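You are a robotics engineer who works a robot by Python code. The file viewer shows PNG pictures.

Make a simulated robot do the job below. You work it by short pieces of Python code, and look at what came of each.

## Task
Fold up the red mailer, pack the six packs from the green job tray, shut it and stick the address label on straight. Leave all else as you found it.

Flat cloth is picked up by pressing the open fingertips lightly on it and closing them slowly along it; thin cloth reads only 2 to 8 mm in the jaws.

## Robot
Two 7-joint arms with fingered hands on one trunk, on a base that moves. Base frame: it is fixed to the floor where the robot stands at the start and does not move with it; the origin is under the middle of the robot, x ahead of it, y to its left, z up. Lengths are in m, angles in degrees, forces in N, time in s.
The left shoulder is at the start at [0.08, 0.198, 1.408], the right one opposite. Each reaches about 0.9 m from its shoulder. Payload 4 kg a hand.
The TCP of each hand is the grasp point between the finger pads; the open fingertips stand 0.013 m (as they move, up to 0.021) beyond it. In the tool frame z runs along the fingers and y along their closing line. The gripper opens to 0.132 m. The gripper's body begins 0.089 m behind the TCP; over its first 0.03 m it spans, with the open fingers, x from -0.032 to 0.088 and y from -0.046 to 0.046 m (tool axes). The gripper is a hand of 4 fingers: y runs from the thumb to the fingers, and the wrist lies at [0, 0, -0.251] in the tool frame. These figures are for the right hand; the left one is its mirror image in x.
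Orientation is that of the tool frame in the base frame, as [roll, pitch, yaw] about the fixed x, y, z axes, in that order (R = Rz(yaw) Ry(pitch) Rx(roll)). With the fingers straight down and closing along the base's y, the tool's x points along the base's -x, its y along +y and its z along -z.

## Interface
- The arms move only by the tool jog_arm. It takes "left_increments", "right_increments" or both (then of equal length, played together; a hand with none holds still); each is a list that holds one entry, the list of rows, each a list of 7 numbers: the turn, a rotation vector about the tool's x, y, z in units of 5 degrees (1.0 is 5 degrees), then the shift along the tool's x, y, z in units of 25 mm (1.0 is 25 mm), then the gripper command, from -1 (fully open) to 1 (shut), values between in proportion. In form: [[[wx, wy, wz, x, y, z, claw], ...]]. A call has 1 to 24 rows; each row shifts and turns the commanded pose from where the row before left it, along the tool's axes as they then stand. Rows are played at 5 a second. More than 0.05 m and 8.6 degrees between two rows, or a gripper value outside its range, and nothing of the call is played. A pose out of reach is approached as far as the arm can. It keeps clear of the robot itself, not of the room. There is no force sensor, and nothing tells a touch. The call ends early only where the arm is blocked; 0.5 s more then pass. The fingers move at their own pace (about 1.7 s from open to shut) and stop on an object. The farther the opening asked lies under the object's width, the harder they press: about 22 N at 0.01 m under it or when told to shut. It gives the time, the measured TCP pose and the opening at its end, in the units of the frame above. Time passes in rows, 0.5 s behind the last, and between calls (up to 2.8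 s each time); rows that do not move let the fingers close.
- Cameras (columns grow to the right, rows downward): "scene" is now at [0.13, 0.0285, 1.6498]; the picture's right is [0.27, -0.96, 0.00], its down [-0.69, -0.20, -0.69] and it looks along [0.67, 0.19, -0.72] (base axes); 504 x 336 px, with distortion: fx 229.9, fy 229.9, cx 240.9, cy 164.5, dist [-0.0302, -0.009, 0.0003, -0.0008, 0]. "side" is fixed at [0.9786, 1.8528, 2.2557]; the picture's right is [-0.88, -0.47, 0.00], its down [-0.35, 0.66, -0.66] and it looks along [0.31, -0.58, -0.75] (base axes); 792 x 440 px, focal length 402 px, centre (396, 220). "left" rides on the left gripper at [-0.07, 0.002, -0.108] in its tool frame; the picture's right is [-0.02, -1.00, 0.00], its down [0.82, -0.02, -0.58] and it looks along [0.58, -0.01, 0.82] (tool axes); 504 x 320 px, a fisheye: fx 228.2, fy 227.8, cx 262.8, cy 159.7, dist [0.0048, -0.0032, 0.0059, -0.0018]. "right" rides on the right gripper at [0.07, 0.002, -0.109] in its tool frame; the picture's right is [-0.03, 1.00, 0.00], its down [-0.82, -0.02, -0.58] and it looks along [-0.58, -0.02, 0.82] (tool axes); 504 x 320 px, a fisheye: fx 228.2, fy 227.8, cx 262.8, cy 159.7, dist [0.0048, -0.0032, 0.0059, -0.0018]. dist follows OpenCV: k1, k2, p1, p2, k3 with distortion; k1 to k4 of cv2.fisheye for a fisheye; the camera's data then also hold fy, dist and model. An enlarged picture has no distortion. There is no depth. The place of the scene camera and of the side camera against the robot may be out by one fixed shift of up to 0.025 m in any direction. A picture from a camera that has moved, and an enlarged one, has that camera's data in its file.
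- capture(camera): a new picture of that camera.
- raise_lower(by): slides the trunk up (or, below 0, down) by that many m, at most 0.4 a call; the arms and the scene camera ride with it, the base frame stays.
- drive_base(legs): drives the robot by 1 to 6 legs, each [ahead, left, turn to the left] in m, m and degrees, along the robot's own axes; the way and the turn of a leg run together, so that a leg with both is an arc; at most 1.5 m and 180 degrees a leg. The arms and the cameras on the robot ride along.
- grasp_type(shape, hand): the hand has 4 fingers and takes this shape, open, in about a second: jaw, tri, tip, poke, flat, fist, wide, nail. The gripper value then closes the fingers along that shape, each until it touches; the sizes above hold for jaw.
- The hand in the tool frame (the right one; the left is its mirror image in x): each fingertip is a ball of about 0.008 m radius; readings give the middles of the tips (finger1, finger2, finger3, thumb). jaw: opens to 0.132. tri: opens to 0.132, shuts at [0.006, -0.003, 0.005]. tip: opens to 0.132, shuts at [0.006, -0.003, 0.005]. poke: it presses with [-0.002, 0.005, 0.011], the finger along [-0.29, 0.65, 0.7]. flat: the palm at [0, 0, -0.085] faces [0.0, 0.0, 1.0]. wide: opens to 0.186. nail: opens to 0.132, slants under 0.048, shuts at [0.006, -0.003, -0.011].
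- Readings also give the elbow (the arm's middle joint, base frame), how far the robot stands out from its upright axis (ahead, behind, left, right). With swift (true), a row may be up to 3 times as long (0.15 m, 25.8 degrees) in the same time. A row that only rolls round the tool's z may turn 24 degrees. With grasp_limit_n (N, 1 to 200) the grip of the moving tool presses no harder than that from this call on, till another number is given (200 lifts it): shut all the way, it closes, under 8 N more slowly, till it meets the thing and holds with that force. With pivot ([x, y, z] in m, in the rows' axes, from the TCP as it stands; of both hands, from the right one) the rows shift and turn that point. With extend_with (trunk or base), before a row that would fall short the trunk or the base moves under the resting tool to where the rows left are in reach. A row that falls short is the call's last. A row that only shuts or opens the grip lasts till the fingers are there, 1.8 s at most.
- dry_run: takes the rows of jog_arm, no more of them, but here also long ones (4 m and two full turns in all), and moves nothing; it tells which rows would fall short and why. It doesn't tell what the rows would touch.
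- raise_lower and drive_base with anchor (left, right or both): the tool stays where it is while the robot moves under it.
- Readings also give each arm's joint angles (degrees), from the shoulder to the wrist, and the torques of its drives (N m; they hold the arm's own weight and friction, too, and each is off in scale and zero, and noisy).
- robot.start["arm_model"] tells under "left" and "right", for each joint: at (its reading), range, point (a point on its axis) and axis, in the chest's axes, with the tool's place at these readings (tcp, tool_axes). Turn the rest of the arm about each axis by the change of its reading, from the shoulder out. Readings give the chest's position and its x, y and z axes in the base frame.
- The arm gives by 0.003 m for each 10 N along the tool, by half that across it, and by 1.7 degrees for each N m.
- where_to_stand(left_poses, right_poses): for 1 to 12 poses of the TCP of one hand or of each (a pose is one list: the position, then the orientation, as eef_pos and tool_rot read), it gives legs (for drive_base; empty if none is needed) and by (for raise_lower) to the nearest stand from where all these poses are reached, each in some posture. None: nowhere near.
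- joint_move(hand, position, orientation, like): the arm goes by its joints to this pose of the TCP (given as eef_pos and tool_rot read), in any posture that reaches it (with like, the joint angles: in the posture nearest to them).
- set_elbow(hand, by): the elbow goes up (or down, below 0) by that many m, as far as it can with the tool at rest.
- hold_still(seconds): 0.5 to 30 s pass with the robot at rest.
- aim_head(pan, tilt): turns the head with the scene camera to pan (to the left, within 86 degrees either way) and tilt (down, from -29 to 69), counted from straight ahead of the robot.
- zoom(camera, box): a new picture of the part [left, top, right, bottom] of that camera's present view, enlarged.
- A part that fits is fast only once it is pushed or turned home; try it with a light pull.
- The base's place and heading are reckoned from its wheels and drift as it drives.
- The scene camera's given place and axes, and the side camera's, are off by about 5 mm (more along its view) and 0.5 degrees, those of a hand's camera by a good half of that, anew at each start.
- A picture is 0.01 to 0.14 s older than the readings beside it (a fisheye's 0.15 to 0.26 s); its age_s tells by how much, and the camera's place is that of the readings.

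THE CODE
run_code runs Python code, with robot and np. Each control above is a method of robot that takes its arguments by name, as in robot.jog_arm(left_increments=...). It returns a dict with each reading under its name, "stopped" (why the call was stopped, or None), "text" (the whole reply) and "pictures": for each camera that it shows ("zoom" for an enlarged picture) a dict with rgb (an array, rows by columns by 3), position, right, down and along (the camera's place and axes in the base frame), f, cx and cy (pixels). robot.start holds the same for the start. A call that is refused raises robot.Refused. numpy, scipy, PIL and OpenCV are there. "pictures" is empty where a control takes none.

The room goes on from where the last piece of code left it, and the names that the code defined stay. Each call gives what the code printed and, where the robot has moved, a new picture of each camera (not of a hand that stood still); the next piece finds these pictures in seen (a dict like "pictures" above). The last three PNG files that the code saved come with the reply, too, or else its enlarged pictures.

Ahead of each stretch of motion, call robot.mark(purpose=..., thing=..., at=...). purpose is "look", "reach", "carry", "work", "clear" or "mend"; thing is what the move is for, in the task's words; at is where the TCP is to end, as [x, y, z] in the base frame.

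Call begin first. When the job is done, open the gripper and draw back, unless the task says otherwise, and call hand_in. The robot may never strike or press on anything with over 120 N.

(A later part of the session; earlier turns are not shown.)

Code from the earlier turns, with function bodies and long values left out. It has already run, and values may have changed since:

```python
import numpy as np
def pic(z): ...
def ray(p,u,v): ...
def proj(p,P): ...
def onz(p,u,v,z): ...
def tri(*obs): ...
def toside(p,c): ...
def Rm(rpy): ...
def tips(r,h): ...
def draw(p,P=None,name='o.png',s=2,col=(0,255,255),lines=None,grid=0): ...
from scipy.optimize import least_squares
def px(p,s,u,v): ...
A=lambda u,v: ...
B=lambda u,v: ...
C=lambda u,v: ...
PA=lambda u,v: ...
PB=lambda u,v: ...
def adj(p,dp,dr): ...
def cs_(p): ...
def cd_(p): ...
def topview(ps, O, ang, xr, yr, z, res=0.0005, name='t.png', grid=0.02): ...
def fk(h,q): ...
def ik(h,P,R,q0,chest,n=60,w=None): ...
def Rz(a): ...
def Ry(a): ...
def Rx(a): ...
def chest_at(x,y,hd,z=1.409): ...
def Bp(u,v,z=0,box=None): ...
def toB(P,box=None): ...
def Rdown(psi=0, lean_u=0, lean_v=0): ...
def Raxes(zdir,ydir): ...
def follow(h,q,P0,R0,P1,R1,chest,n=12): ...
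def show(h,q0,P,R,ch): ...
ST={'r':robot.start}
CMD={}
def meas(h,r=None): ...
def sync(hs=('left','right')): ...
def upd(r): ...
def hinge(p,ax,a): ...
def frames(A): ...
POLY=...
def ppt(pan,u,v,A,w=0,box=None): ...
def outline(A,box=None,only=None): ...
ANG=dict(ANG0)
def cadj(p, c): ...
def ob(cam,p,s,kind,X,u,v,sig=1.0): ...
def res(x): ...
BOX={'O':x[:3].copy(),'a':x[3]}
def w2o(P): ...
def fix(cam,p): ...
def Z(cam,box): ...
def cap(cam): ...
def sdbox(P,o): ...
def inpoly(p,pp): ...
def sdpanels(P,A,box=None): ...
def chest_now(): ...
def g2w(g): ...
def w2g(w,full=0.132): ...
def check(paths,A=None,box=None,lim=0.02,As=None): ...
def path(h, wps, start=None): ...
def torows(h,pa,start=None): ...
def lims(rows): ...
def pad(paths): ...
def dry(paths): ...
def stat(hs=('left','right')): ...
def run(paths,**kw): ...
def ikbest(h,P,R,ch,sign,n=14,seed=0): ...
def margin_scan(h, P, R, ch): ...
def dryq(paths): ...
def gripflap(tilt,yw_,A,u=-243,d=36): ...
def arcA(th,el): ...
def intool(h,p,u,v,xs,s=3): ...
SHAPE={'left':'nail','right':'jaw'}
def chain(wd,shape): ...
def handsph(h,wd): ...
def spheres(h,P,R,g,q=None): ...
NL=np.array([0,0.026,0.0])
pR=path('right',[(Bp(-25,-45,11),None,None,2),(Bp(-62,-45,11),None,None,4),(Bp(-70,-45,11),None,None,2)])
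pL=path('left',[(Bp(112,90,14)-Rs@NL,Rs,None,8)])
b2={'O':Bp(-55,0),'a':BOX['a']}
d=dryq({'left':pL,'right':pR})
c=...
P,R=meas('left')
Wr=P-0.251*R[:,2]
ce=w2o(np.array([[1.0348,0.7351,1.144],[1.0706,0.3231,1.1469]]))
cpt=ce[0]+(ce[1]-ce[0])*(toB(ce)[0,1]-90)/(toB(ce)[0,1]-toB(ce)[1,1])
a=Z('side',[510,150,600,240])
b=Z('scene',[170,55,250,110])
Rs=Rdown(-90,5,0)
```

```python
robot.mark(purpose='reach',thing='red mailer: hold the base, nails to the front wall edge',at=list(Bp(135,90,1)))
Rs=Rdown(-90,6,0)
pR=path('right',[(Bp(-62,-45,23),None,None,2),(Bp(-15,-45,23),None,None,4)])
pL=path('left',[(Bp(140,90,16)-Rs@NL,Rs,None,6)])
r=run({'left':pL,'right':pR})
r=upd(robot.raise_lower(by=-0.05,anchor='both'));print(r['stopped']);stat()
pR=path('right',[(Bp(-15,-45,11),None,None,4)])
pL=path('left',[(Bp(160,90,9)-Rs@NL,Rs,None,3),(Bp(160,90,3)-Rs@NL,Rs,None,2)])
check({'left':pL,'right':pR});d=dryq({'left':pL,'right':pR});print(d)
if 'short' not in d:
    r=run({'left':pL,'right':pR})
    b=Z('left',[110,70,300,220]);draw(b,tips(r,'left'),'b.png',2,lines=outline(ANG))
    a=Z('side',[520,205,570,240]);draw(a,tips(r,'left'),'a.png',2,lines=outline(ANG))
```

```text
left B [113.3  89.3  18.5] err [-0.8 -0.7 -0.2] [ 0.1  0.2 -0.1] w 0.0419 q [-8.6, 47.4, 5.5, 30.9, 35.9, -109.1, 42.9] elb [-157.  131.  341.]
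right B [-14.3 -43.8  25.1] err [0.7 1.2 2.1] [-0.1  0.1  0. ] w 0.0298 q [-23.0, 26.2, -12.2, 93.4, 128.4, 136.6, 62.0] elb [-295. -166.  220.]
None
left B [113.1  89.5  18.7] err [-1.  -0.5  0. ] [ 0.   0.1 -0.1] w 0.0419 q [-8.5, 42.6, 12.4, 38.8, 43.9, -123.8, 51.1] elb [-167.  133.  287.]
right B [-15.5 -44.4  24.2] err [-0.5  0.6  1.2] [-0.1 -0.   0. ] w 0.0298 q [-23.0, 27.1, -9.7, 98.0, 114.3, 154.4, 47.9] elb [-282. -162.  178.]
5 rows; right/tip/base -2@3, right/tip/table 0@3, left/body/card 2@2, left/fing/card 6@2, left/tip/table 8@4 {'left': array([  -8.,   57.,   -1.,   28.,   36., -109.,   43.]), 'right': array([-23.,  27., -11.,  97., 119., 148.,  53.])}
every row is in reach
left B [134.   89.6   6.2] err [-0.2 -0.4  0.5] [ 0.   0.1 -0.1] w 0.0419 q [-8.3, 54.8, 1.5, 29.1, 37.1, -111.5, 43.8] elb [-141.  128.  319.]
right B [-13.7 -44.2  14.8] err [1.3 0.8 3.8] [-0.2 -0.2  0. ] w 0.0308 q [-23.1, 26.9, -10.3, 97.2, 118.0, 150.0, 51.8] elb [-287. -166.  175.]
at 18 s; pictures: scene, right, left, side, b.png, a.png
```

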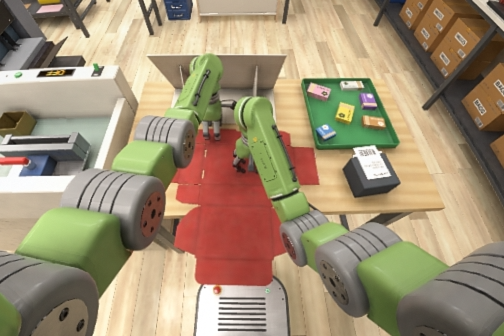

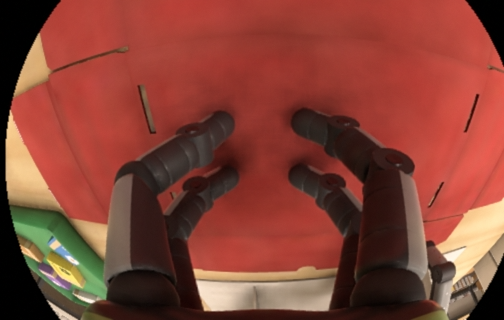

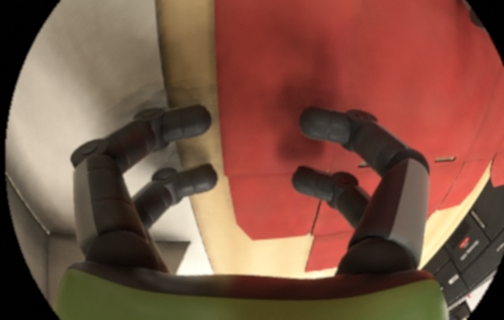

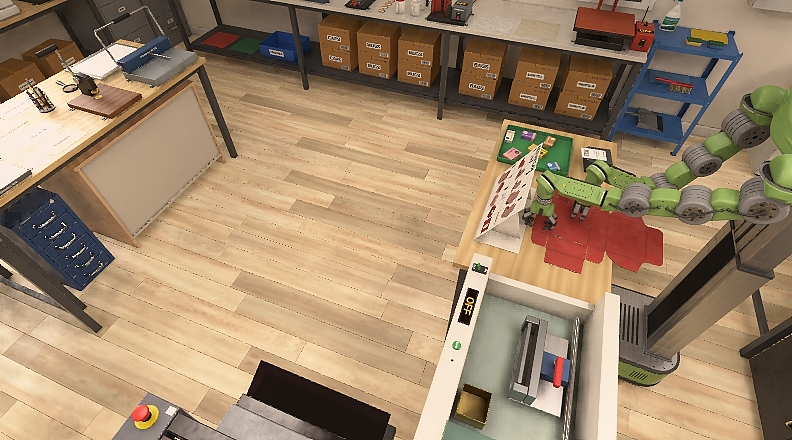

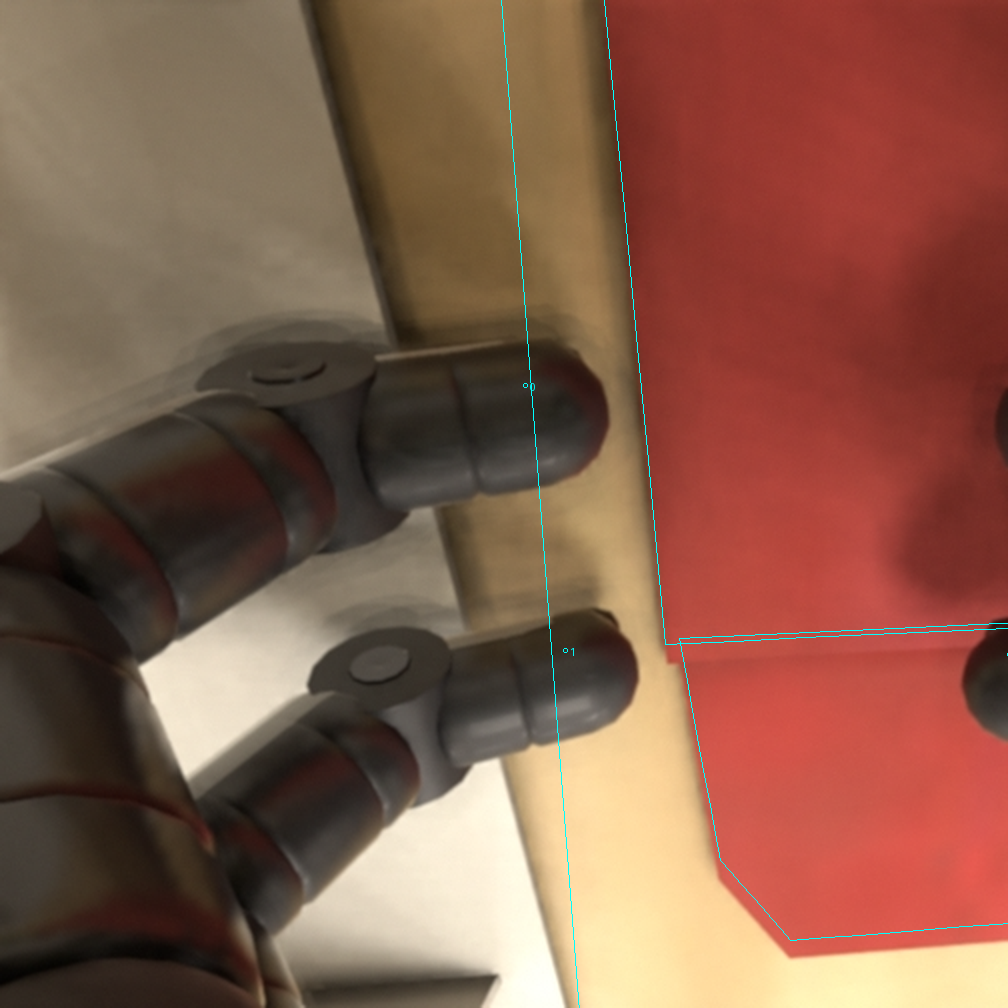

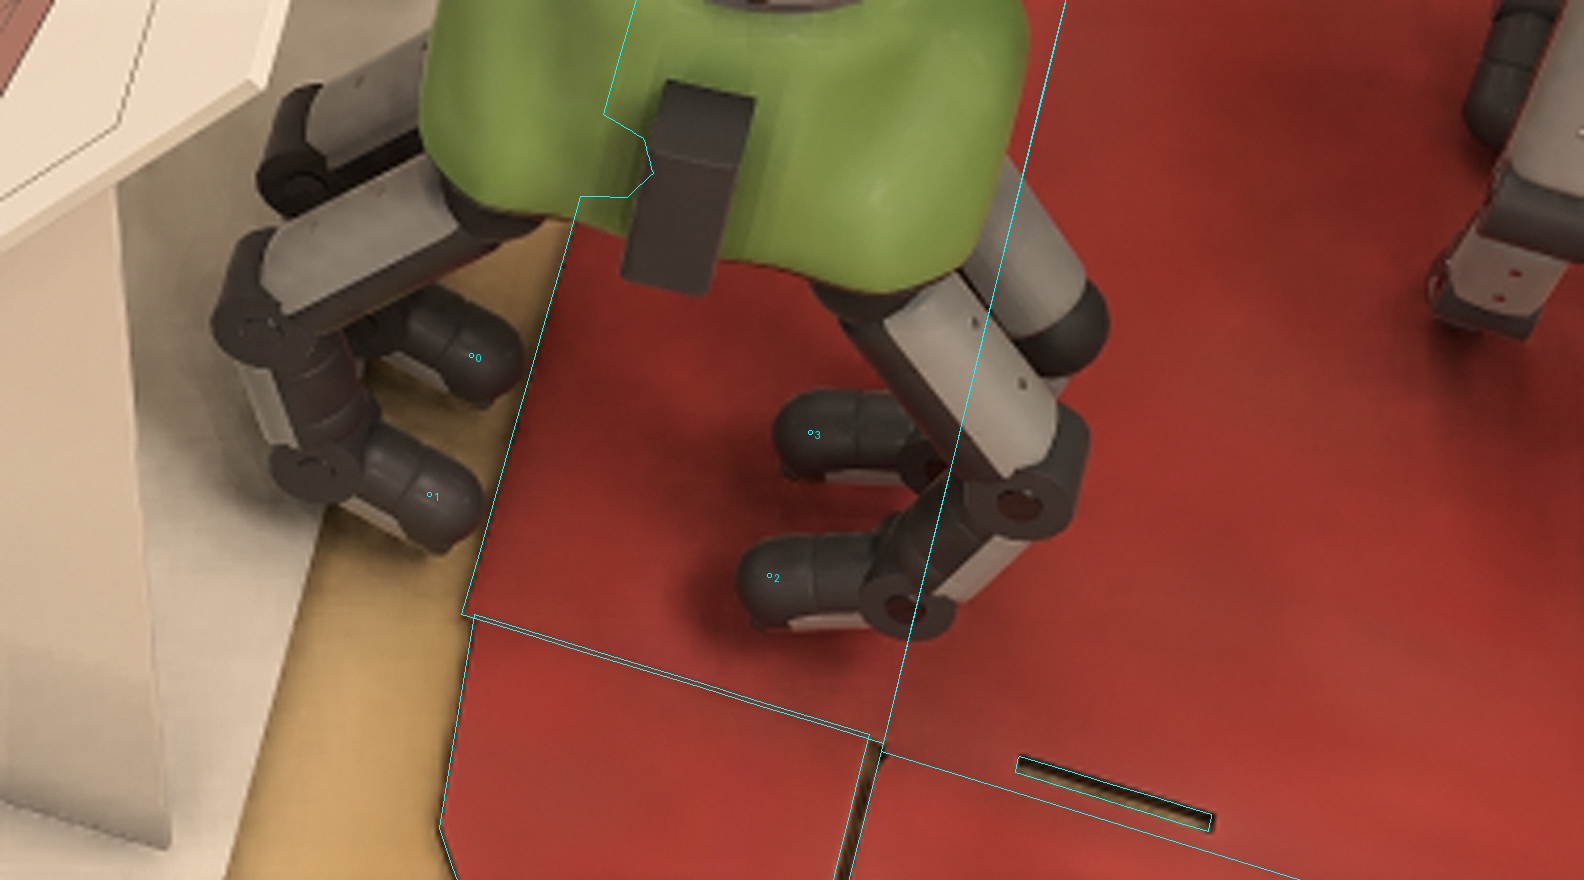

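```python
robot.mark(purpose='work',thing='red mailer: nails under the front wall',at=list(Bp(123,90,0)))
pL=path('left',[(Bp(159,90,-2)-Rs@NL,Rs,None,2),(Bp(158,90,-4.5)-Rs@NL,Rs,None,2),(Bp(149,90,-4.5)-Rs@NL,Rs,None,4)])
r=run({'left':pL});print(r['left_fingertips'],r['left_joint torques'])
b=Z('left',[110,70,300,220]);draw(b,None,'b.png',2,lines=outline(ANG,only=['F']))
a=Z('side',[525,212,560,237]);draw(a,None,'a.png',2,lines=outline(ANG,only=['F','FEl']))
```

```text
left B [124.8  89.9   0.6] err [ 1.6 -0.1  2.4] [-0.  -0.2 -0.1] w 0.0441 q [-8.4, 49.1, 5.3, 33.4, 38.6, -114.3, 45.6] elb [-156.  129.  301.]
[[-0.0188, 0.0322, -0.0092], [0.0172, 0.032, -0.0109], [0.0175, -0.0286, -0.0107], [-0.0184, -0.0291, -0.0107]] [-1.9, 20.29, 9.49, 6.82, 0.3, -1.11, -0.26]
at 20 s; pictures: scene, left, side, b.png, a.png
```

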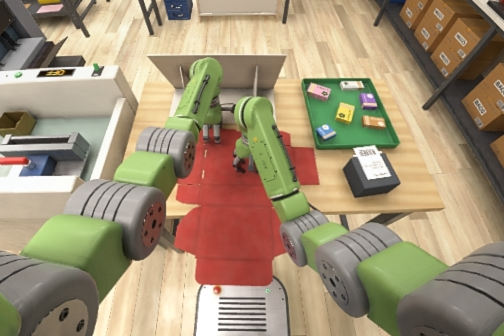

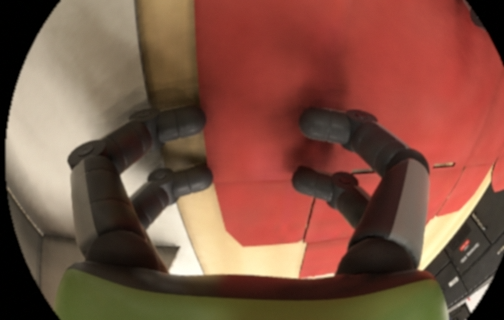

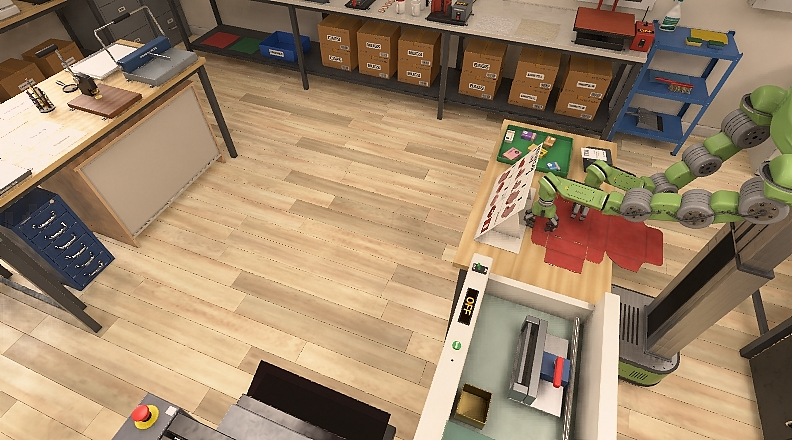

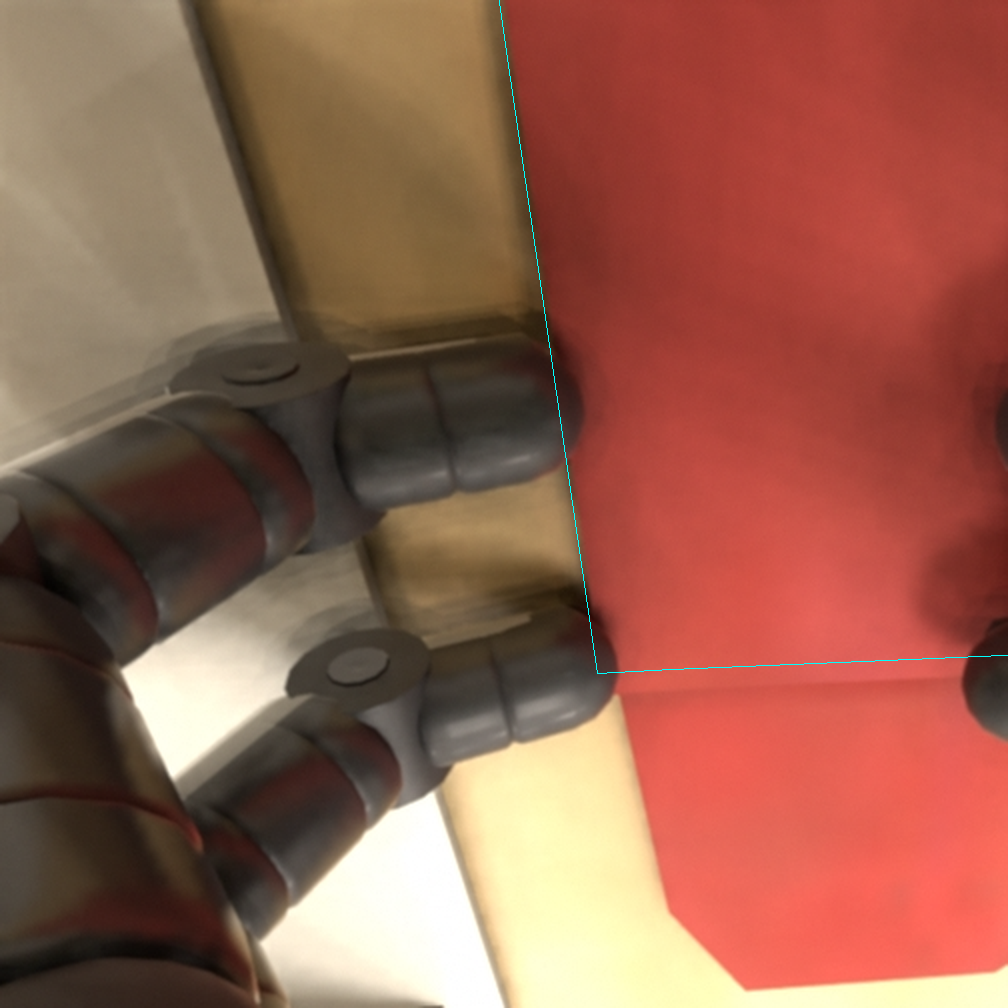

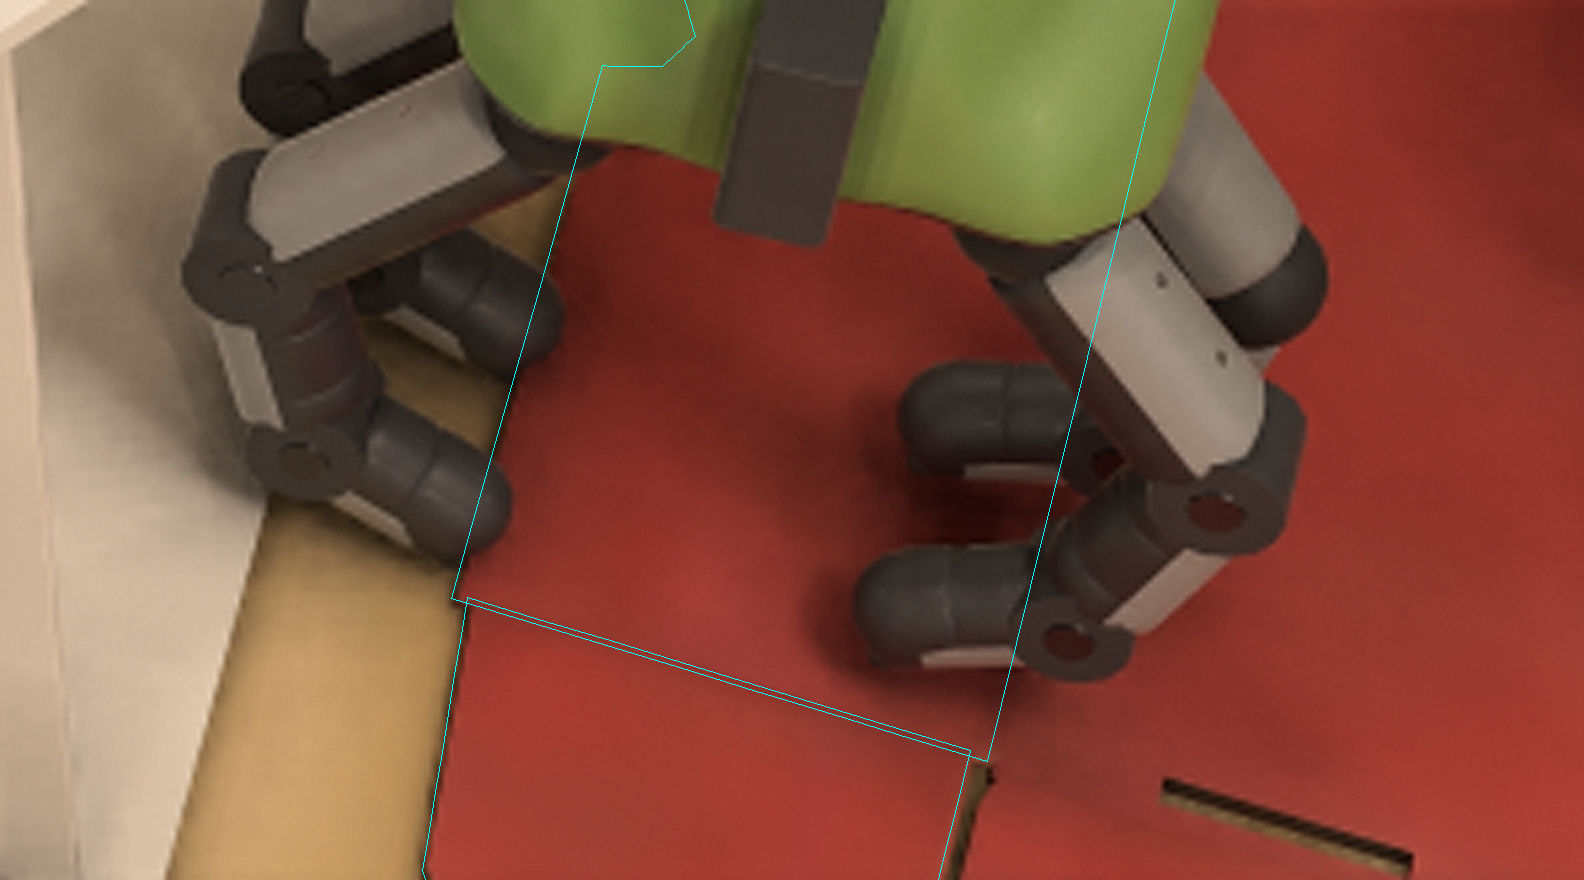

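```python
def frontN(th,rr,lean,v=90):
    R=Rdown(-90,lean,0);t=np.radians(th);return Bp(80+rr*np.cos(t),v,-1+rr*np.sin(t))-R@NL,R
robot.mark(purpose='work',thing='red mailer: fold the front wall up',at=list(frontN(30,69.3,9)[0]))
g=CMD['left'][2]
pL=[frontN(th,69.3,6+max(th,0)*0.1)+(g,) for th in(-1,2,6,11,16,21,26,30)]
r=run({'left':pL});print(r['left_fingertips'])
A=dict(ANG,F=30)
b=cap('left');draw(b,None,'b.png',2,lines=outline(A,only=['F','FEl']))
a=Z('side',[520,195,580,240]);draw(a,None,'a.png',2,lines=outline(A,only=['F','FEl','FEr']))
```

```text
left B [113.6  89.   37.8] err [-0.8 -1.   0.1] [-0.1 -0.3  0. ] w 0.0416 q [-8.4, 45.9, 13.7, 33.5, 46.5, -127.2, 53.2] elb [-156.  131.  305.]
[[-0.0185, 0.0288, -0.0108], [0.0186, 0.0285, -0.011], [0.0175, -0.0286, -0.0107], [-0.0184, -0.0291, -0.0107]]
at 23 s; pictures: scene, left, side, b.png, a.png
```

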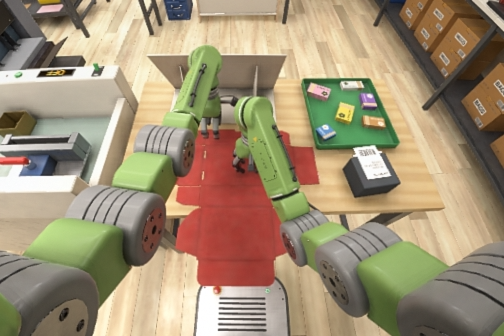

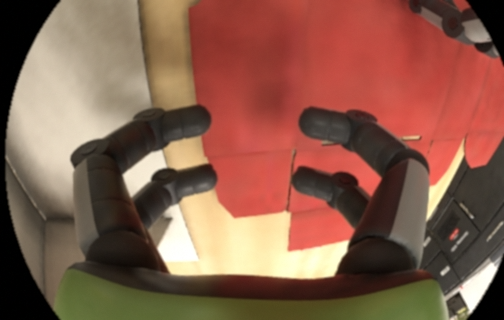

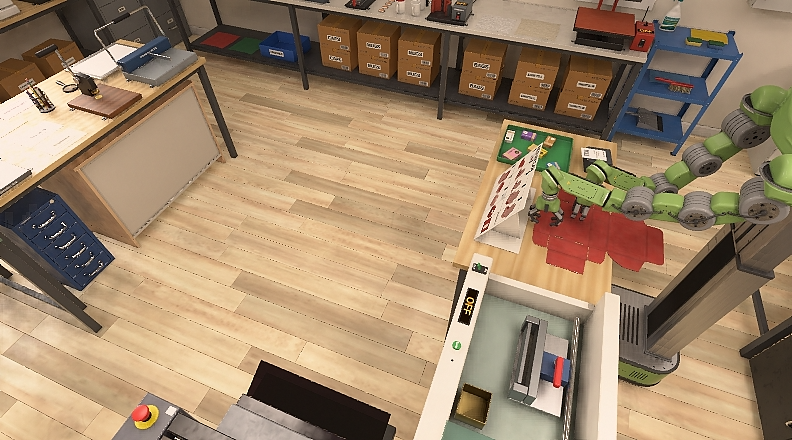

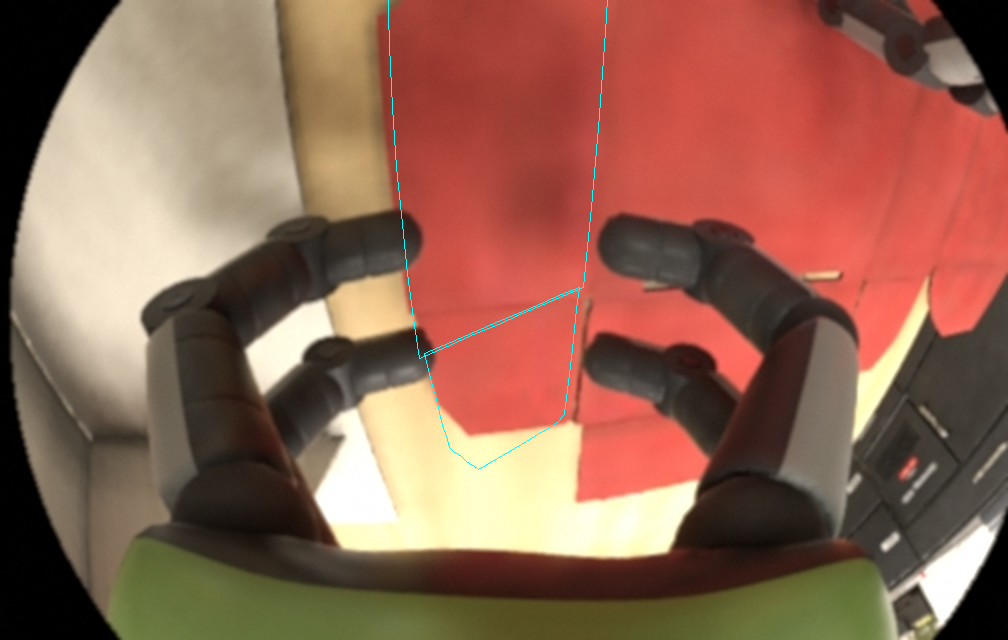

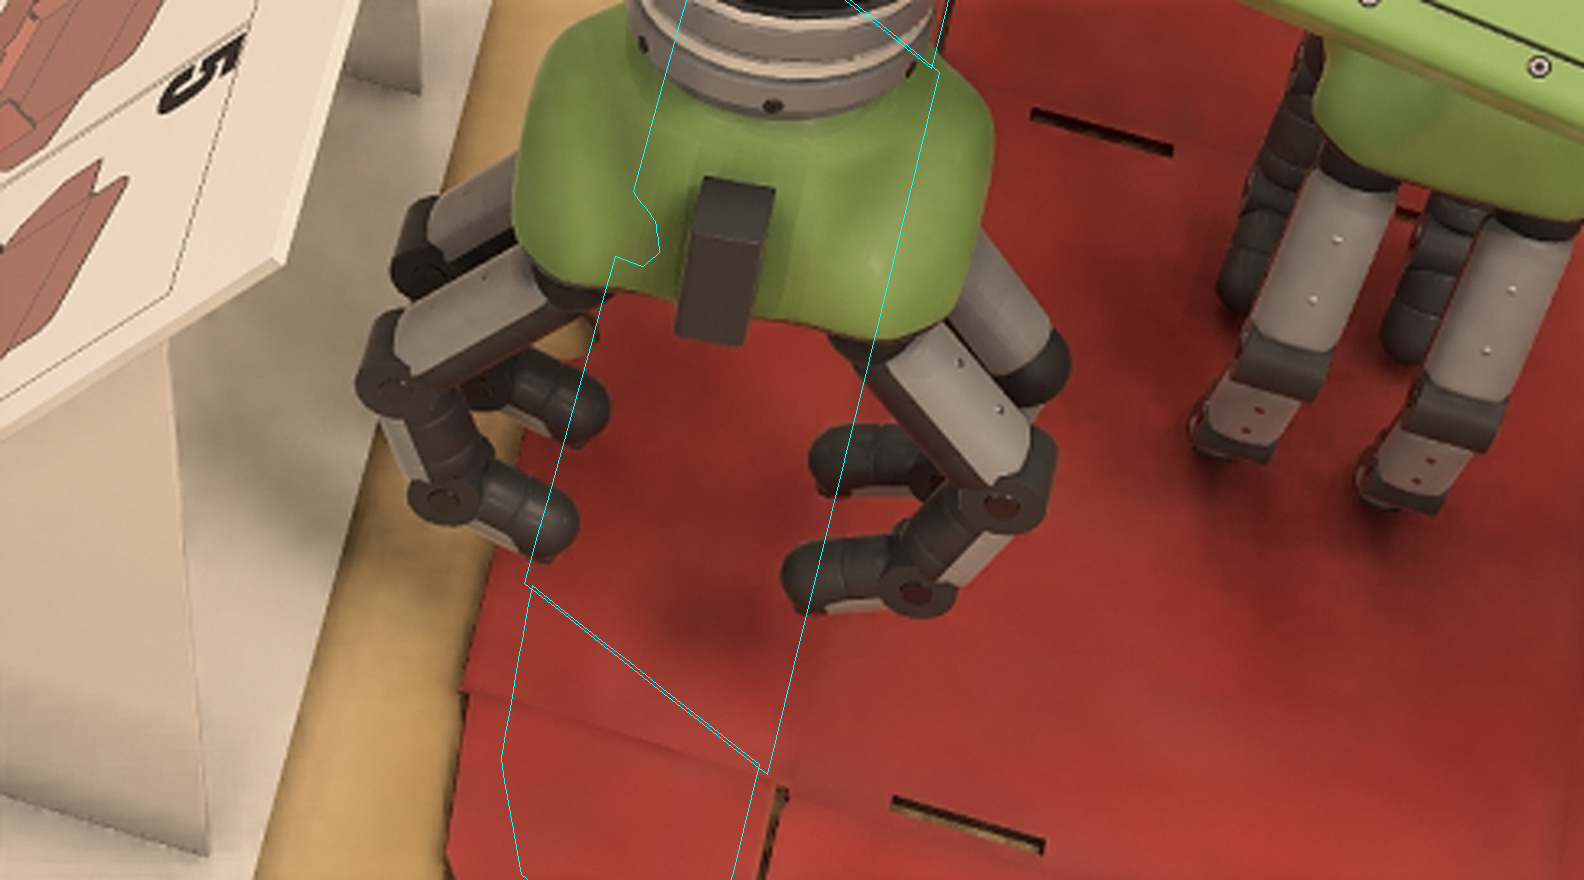

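```python
a=Z('side',[525,218,560,240]);draw(a,None,'a.png',2,lines=outline(ANG,only=['F','FEl','base','Sl']))
b=Z('left',[150,60,330,260]);draw(b,None,'b.png',2,lines=outline(ANG,only=['F','FEl','base','Sl']))
c=Z('right',[400,230,504,320]);draw(c,None,'c.png',2)
```

```text
at 23 s; pictures: a.png, b.png, c.png
```

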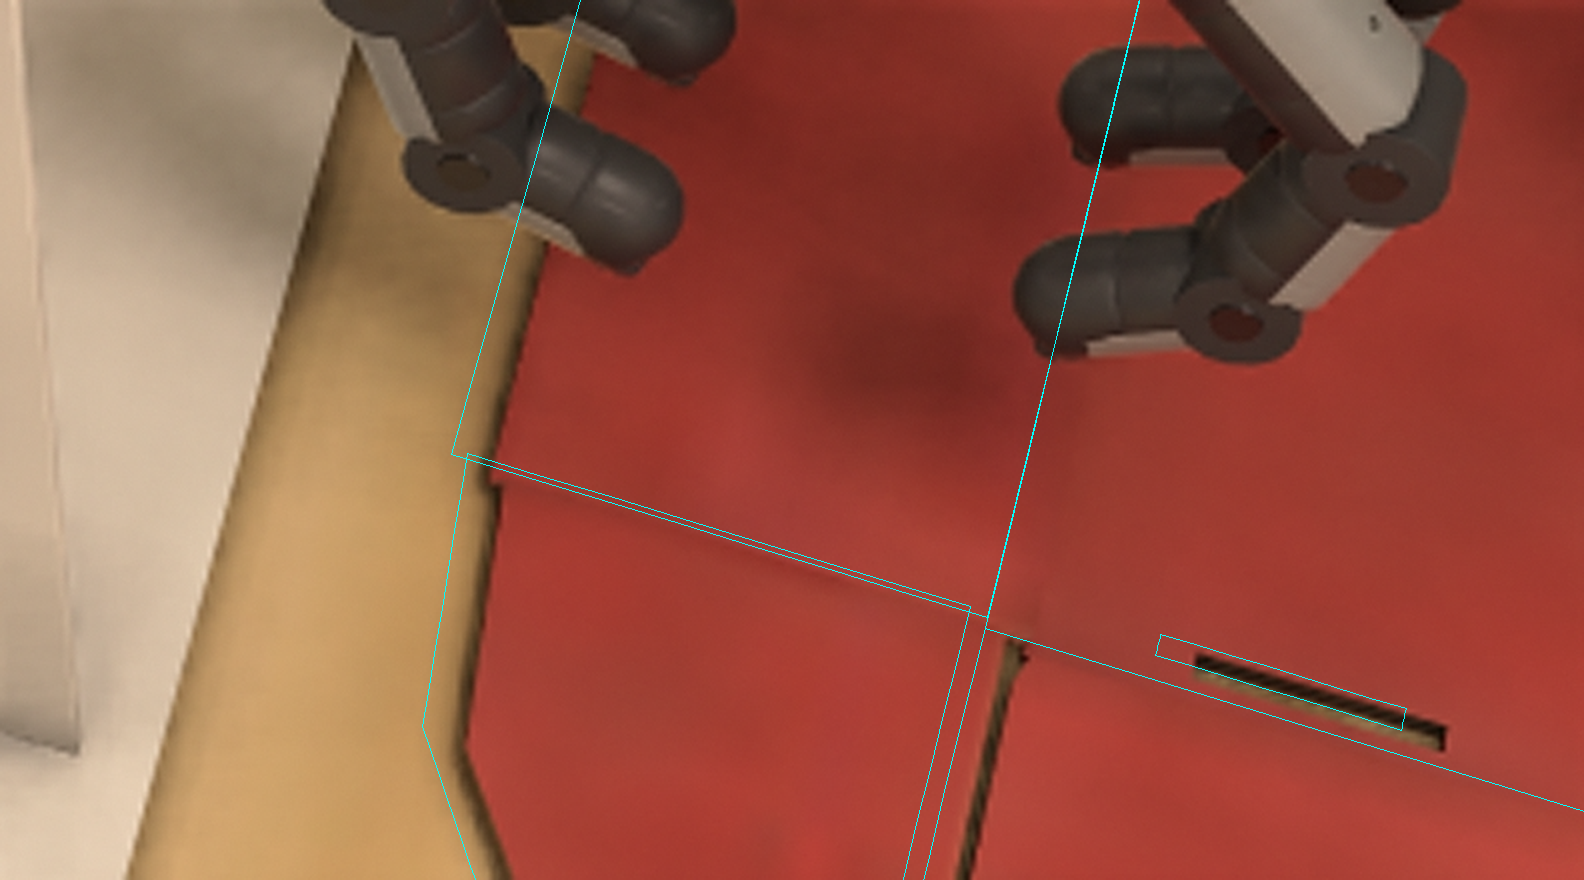

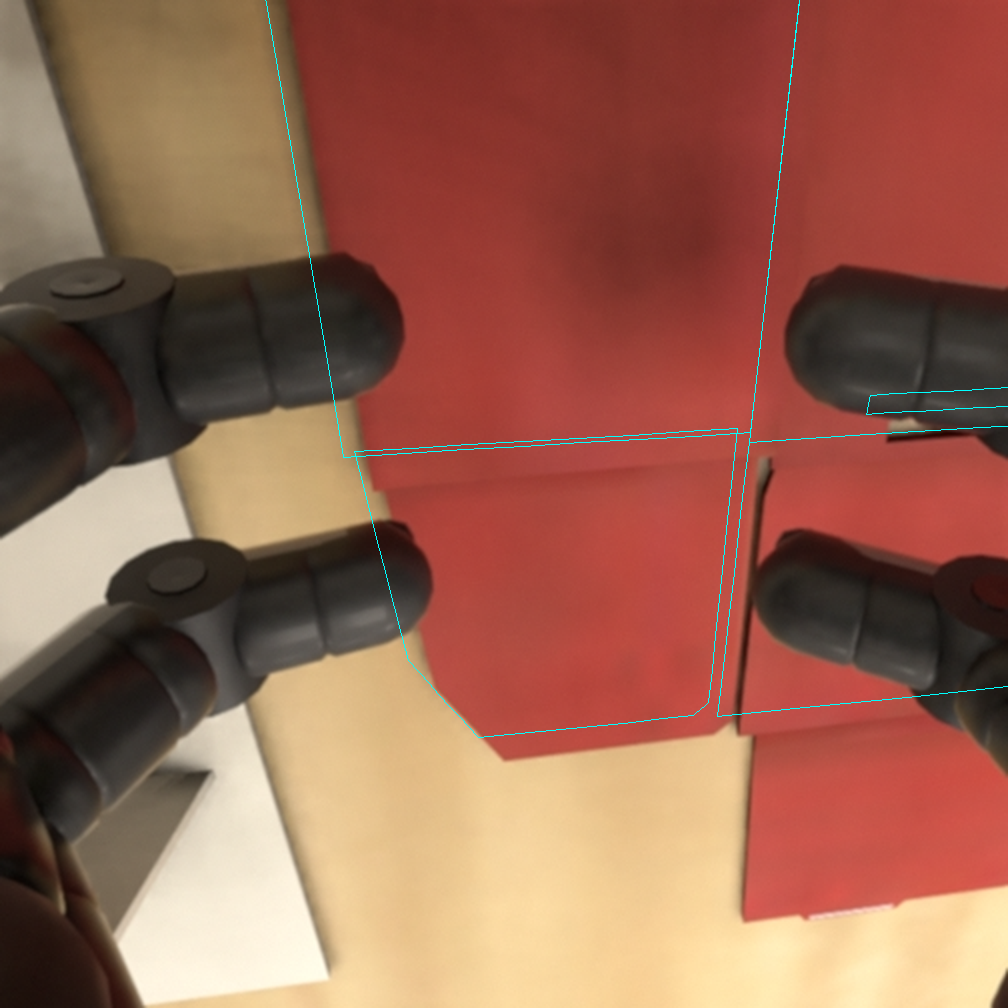

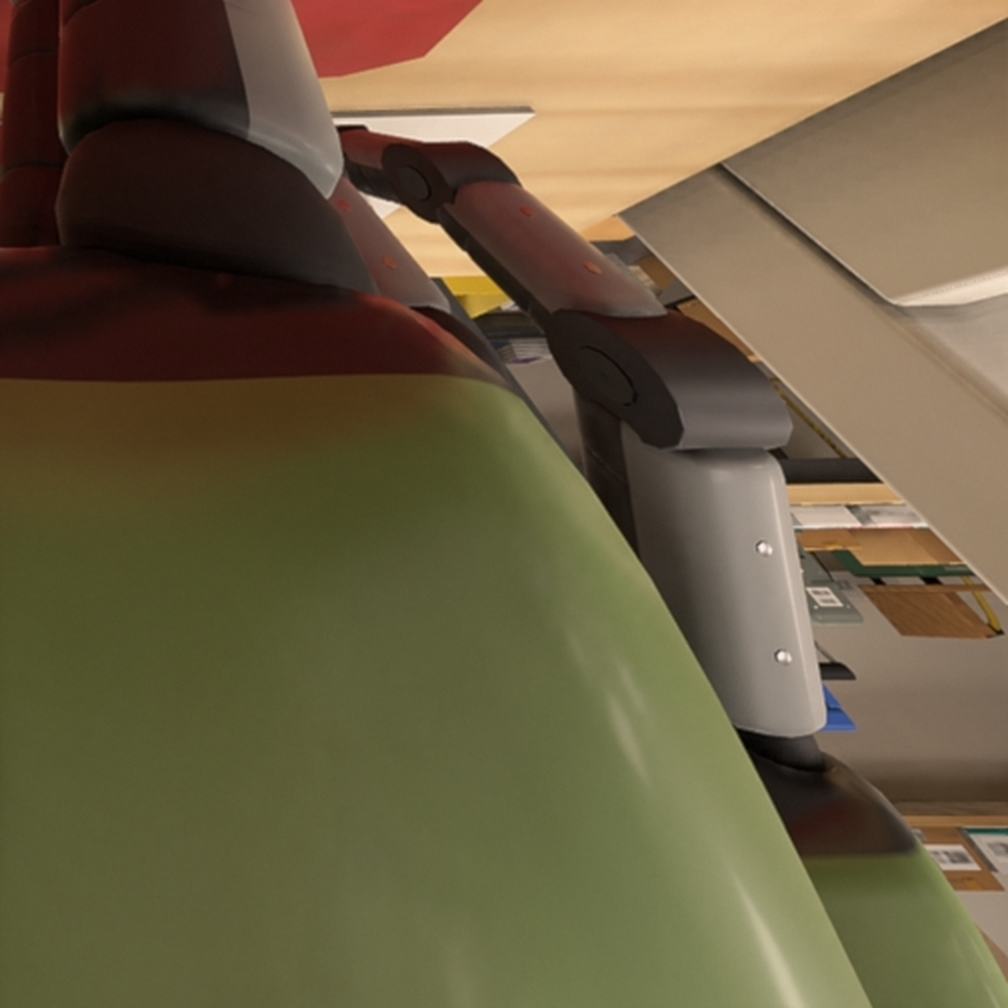

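```python
from scipy.ndimage import map_coordinates
CREASE={'base':[0,1,2,3],'F':[0,7,8],'B':[0,1,2,3],'L':[0,1,2,3],'T':[7]}
for k in'lr':CREASE.update({'FE'+k:[5,0],'BE'+k:[5,0],'S'+k:[1,3],'R'+k:[1,3],'I'+k:[11],'D'+k:[6]})
def edgepts(step=8,only=None,extra=None):
    E=[]
    for k,P in POLY.items():
        if only and k not in only: continue
        P=np.array(P,float);c=P.mean(0)
        for i in range(len(P)):
            if i in CREASE[k] and not(extra and (k,i) in extra):continue
            a,b=P[i],P[(i+1)%len(P)];L=np.linalg.norm(b-a)
            if L<10:continue
            d=(b-a)/L;n=np.array([d[1],-d[0]]);n*=np.sign(n@((a+b)/2-c))
            for t in np.arange(3,L-2,step):E.append((k,a+d*t,d,n))
    return E
def epts3(E,A,box,off=0,which=3):
    Fm=frames(A);X=np.array([(Fm[e[0]]@np.r_[e[1]+off*e[which],-0.3,1])[:3] for e in E]);return box['O']+X@Rz(box['a']).T/1000
def efit(pics,A,free=(),pose=True,box=None,only=None,rng=(10,5,3),extra=None,verbose=True):
    box=box or BOX;A=dict(A);E=edgepts(only=only,extra=extra);x=np.r_[0,0,0,[A[k] for k in free]].astype(float);x0=x.copy()
    def un(x):
        A2=dict(A);A2.update(zip(free,x[3:]));return A2,{'O':box['O']+Rz(box['a'])@[x[0]/1000,x[1]/1000,0],'a':box['a']+x[2]}
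    for rg in rng:
        M=[];A2,b2=un(x);X=epts3(E,A2,b2);Xd=epts3(E,A2,b2,1,2);Xn=epts3(E,A2,b2,1,3)
        for p in pics:
            im=p['rgb'].astype(float)+1;gr=im[...,1]/im[...,0];H,W=gr.shape;q=proj(p,X);d=proj(p,Xd)-q;d/=np.linalg.norm(d,axis=1)[:,None]+1e-9
            n=np.c_[d[:,1],-d[:,0]];n*=np.sign(np.sum(n*(proj(p,Xn)-q),1))[:,None];dist=np.linalg.norm(X-p['position'],axis=1);sc=p['f']/dist/1000;ok=[];tg=[]
            fr=(X-p['position'])@p['along']>0.02
            for i in range(len(E)):
                R_=max(rg*sc[i],3)
                if not(fr[i] and R_<q[i,0]<W-1-R_ and R_<q[i,1]<H-1-R_):continue
                ts=np.linspace(-R_,R_,41);c=(q[i][None]+ts[:,None]*n[i][None])[:,::-1].T
                g=map_coordinates(gr,c,order=1);rr=map_coordinates(im[...,0],c,order=1)
                if not(g[:4].max()<0.5 and 0.66<g[-4:].min() and g[-4:].max()<0.99 and rr[-4:].min()>95):continue
                j=np.argmax(g>0.56);t=ts[j-1]+(ts[j]-ts[j-1])*(0.56-g[j-1])/(g[j]-g[j-1]+1e-9);ok.append(i);tg.append(q[i]+t*n[i])
            if ok:M.append((p,np.array(ok),np.array(tg),n[ok],np.hypot(sc[ok],0.4)))
        def res(x):
            A2,b2=un(x);X=epts3(E,A2,b2)
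            return np.concatenate([np.sum((proj(p,X[ok])-tg)*n,1)/s for p,ok,tg,n,s in M]+[(x-x0)[:3]/(30 if pose else 0.001),(x-x0)[3:]/60])
        s=least_squares(res,x,loss='soft_l1',f_scale=0.8);x=s.x
    if verbose:print('pose',np.round(x[:3],2),dict(zip(free,np.round(x[3:],1))),'n',[len(m[1]) for m in M],'med %.2f'%np.median(np.abs(s.fun)))
    return un(x)
ps=[Z('side',[520,165,680,290]),Z('scene',[150,110,330,300]),cap('right'),cap('left')]
for p in ps[:2]: efit([p],ANG)
A_,b_=efit(ps,ANG);A_,_=efit(ps,ANG,free=('F','L','T','B'))
draw(ps[0],None,'a.png',2,lines=outline(ANG,b_))
```

```text
pose [-2.83  2.24  1.05] {} n [136] med 0.30
pose [-2.64  1.25  1.01] {} n [127] med 0.39
pose [-2.59  1.89  1.09] {} n [135, 127, 61, 52] med 0.55
pose [-2.68  1.7   1.08] {'F': 1.2, 'L': -0.8, 'T': 1.6, 'B': 0.2} n [138, 127, 61, 54] med 0.43
at 23 s; pictures: a.png
```

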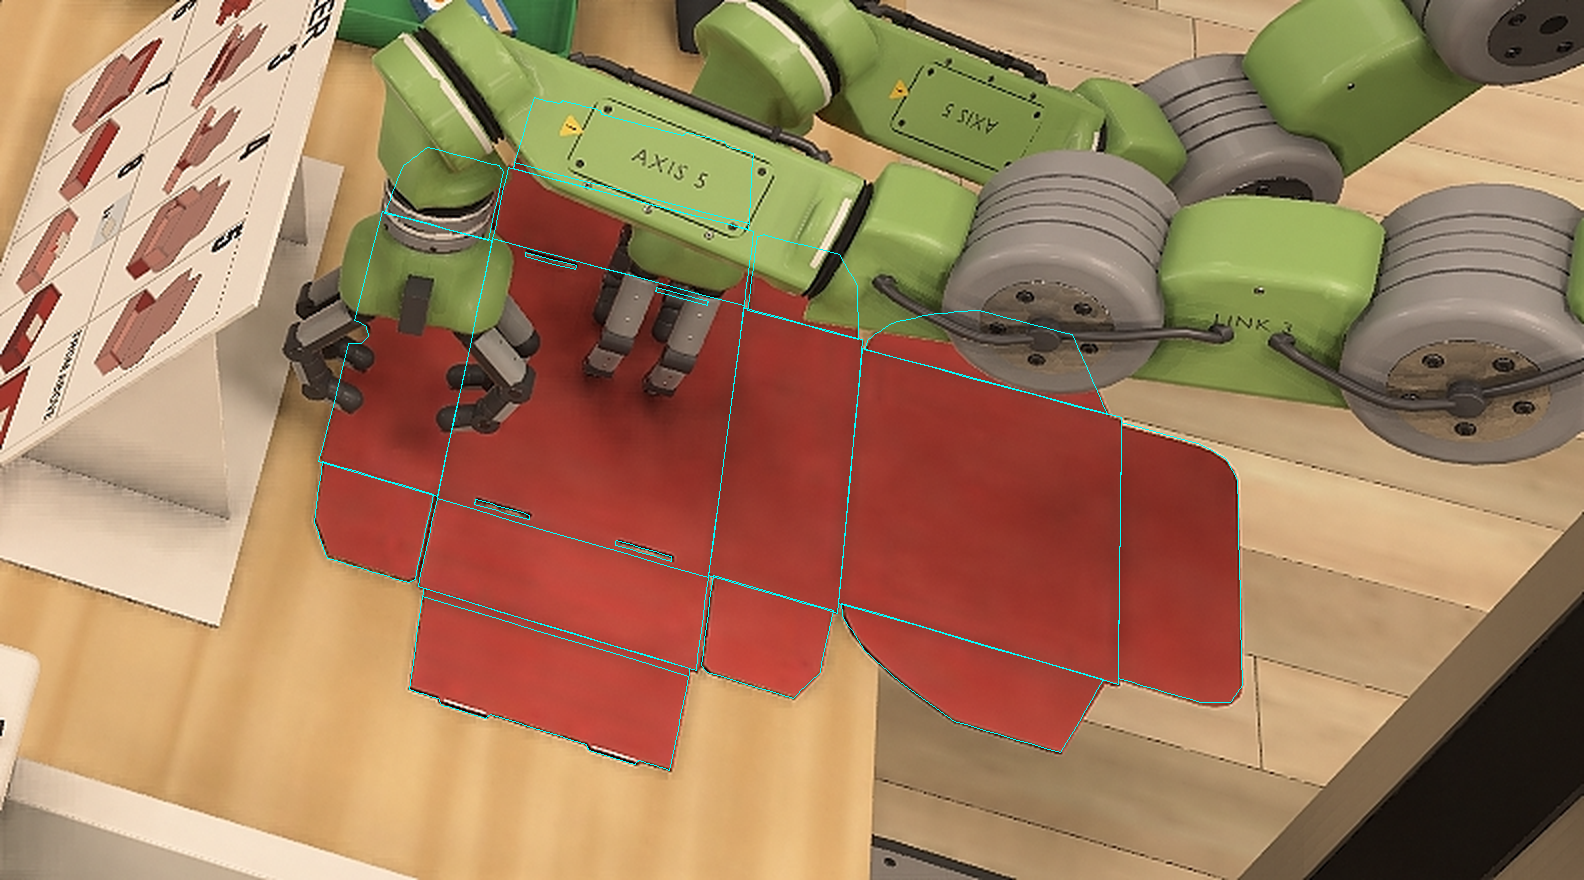

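```python
BOX=b_
robot.mark(purpose='mend',thing='red mailer: firmer hold, nails to the front wall edge again',at=list(Bp(120,85,1)))
Rs=Rdown(-90,7,0)
pR=path('right',[(Bp(-13,-44,21),None,None,2),(Bp(-13,-38,21),Rdown(0),w2g(0.125),6),(Bp(-13,-38,8),None,None,3)])
pL=path('left',[(Bp(158,85,14)-Rs@NL,Rs,None,5),(Bp(159,85,2)-Rs@NL,Rs,None,4),(Bp(158,85,-3.5)-Rs@NL,Rs,None,3),(Bp(145,85,-3.5)-Rs@NL,Rs,None,5)])
check({'left':pL,'right':pR});d=dryq({'left':pL,'right':pR});print(d)
if 'short' not in d:
    r=run({'left':pL,'right':pR});print(r['left_fingertips'],r['right_fingertips'],r['left_joint torques'])
    ps=[Z('side',[520,165,680,290]),Z('scene',[150,110,330,300]),cap('right'),cap('left')];A_,b_=efit(ps,ANG,free=('F',))
    a=Z('side',[525,212,560,237]);draw(a,None,'a.png',2,lines=outline(ANG,only=['F','FEl']))
```

```text
17 rows; right/tip/base -5@10, right/tip/table -3@10, left/tip/F -1@16, left/tip/table 1@11, left/body/card 3@8, right/tip/Sr 3@10, left/fing/cardbase 5@11, left/fing/F 5@16, left/fing/table 6@11, left/tip/FEl 7@16 {'left': array([  -8.,   48.,    6.,   33.,   40., -116.,   48.]), 'right': array([-24.,  28., -11.,  95., 121., 146.,  55.])}
every row is in reach
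left B [121.5  85.6   0.2] err [2.3 0.6 0.6] [-0.1 -0.2  0. ] w 0.0445 q [-8.5, 47.0, 7.8, 33.7, 40.2, -116.8, 48.1] elb [-152.  131.  297.]
right B [-10.9 -34.5  12.6] err [2.1 3.5 4.6] [-0.1 -0.2  0.2] w 0.1257 q [-24.2, 27.4, -10.2, 95.8, 119.6, 148.1, 53.2] elb [-285. -155.  177.]
[[-0.0174, 0.0321, -0.0104], [0.0174, 0.0322, -0.0098], [0.0175, -0.0286, -0.0107], [-0.0184, -0.0291, -0.0107]] [[0.0183, 0.0711, 0.0052], [-0.0179, 0.0717, 0.0049], [-0.0181, -0.0709, 0.0049], [0.0184, -0.0724, 0.0052]] [-1.81, 20.79, 9.5, 6.94, 0.4, -1.08, -0.25]
pose [-1.93 -0.9   0.63] {'F': 1.4} n [127, 125, 41, 52] med 0.45
at 27 s; pictures: scene, right, left, side, a.png
```

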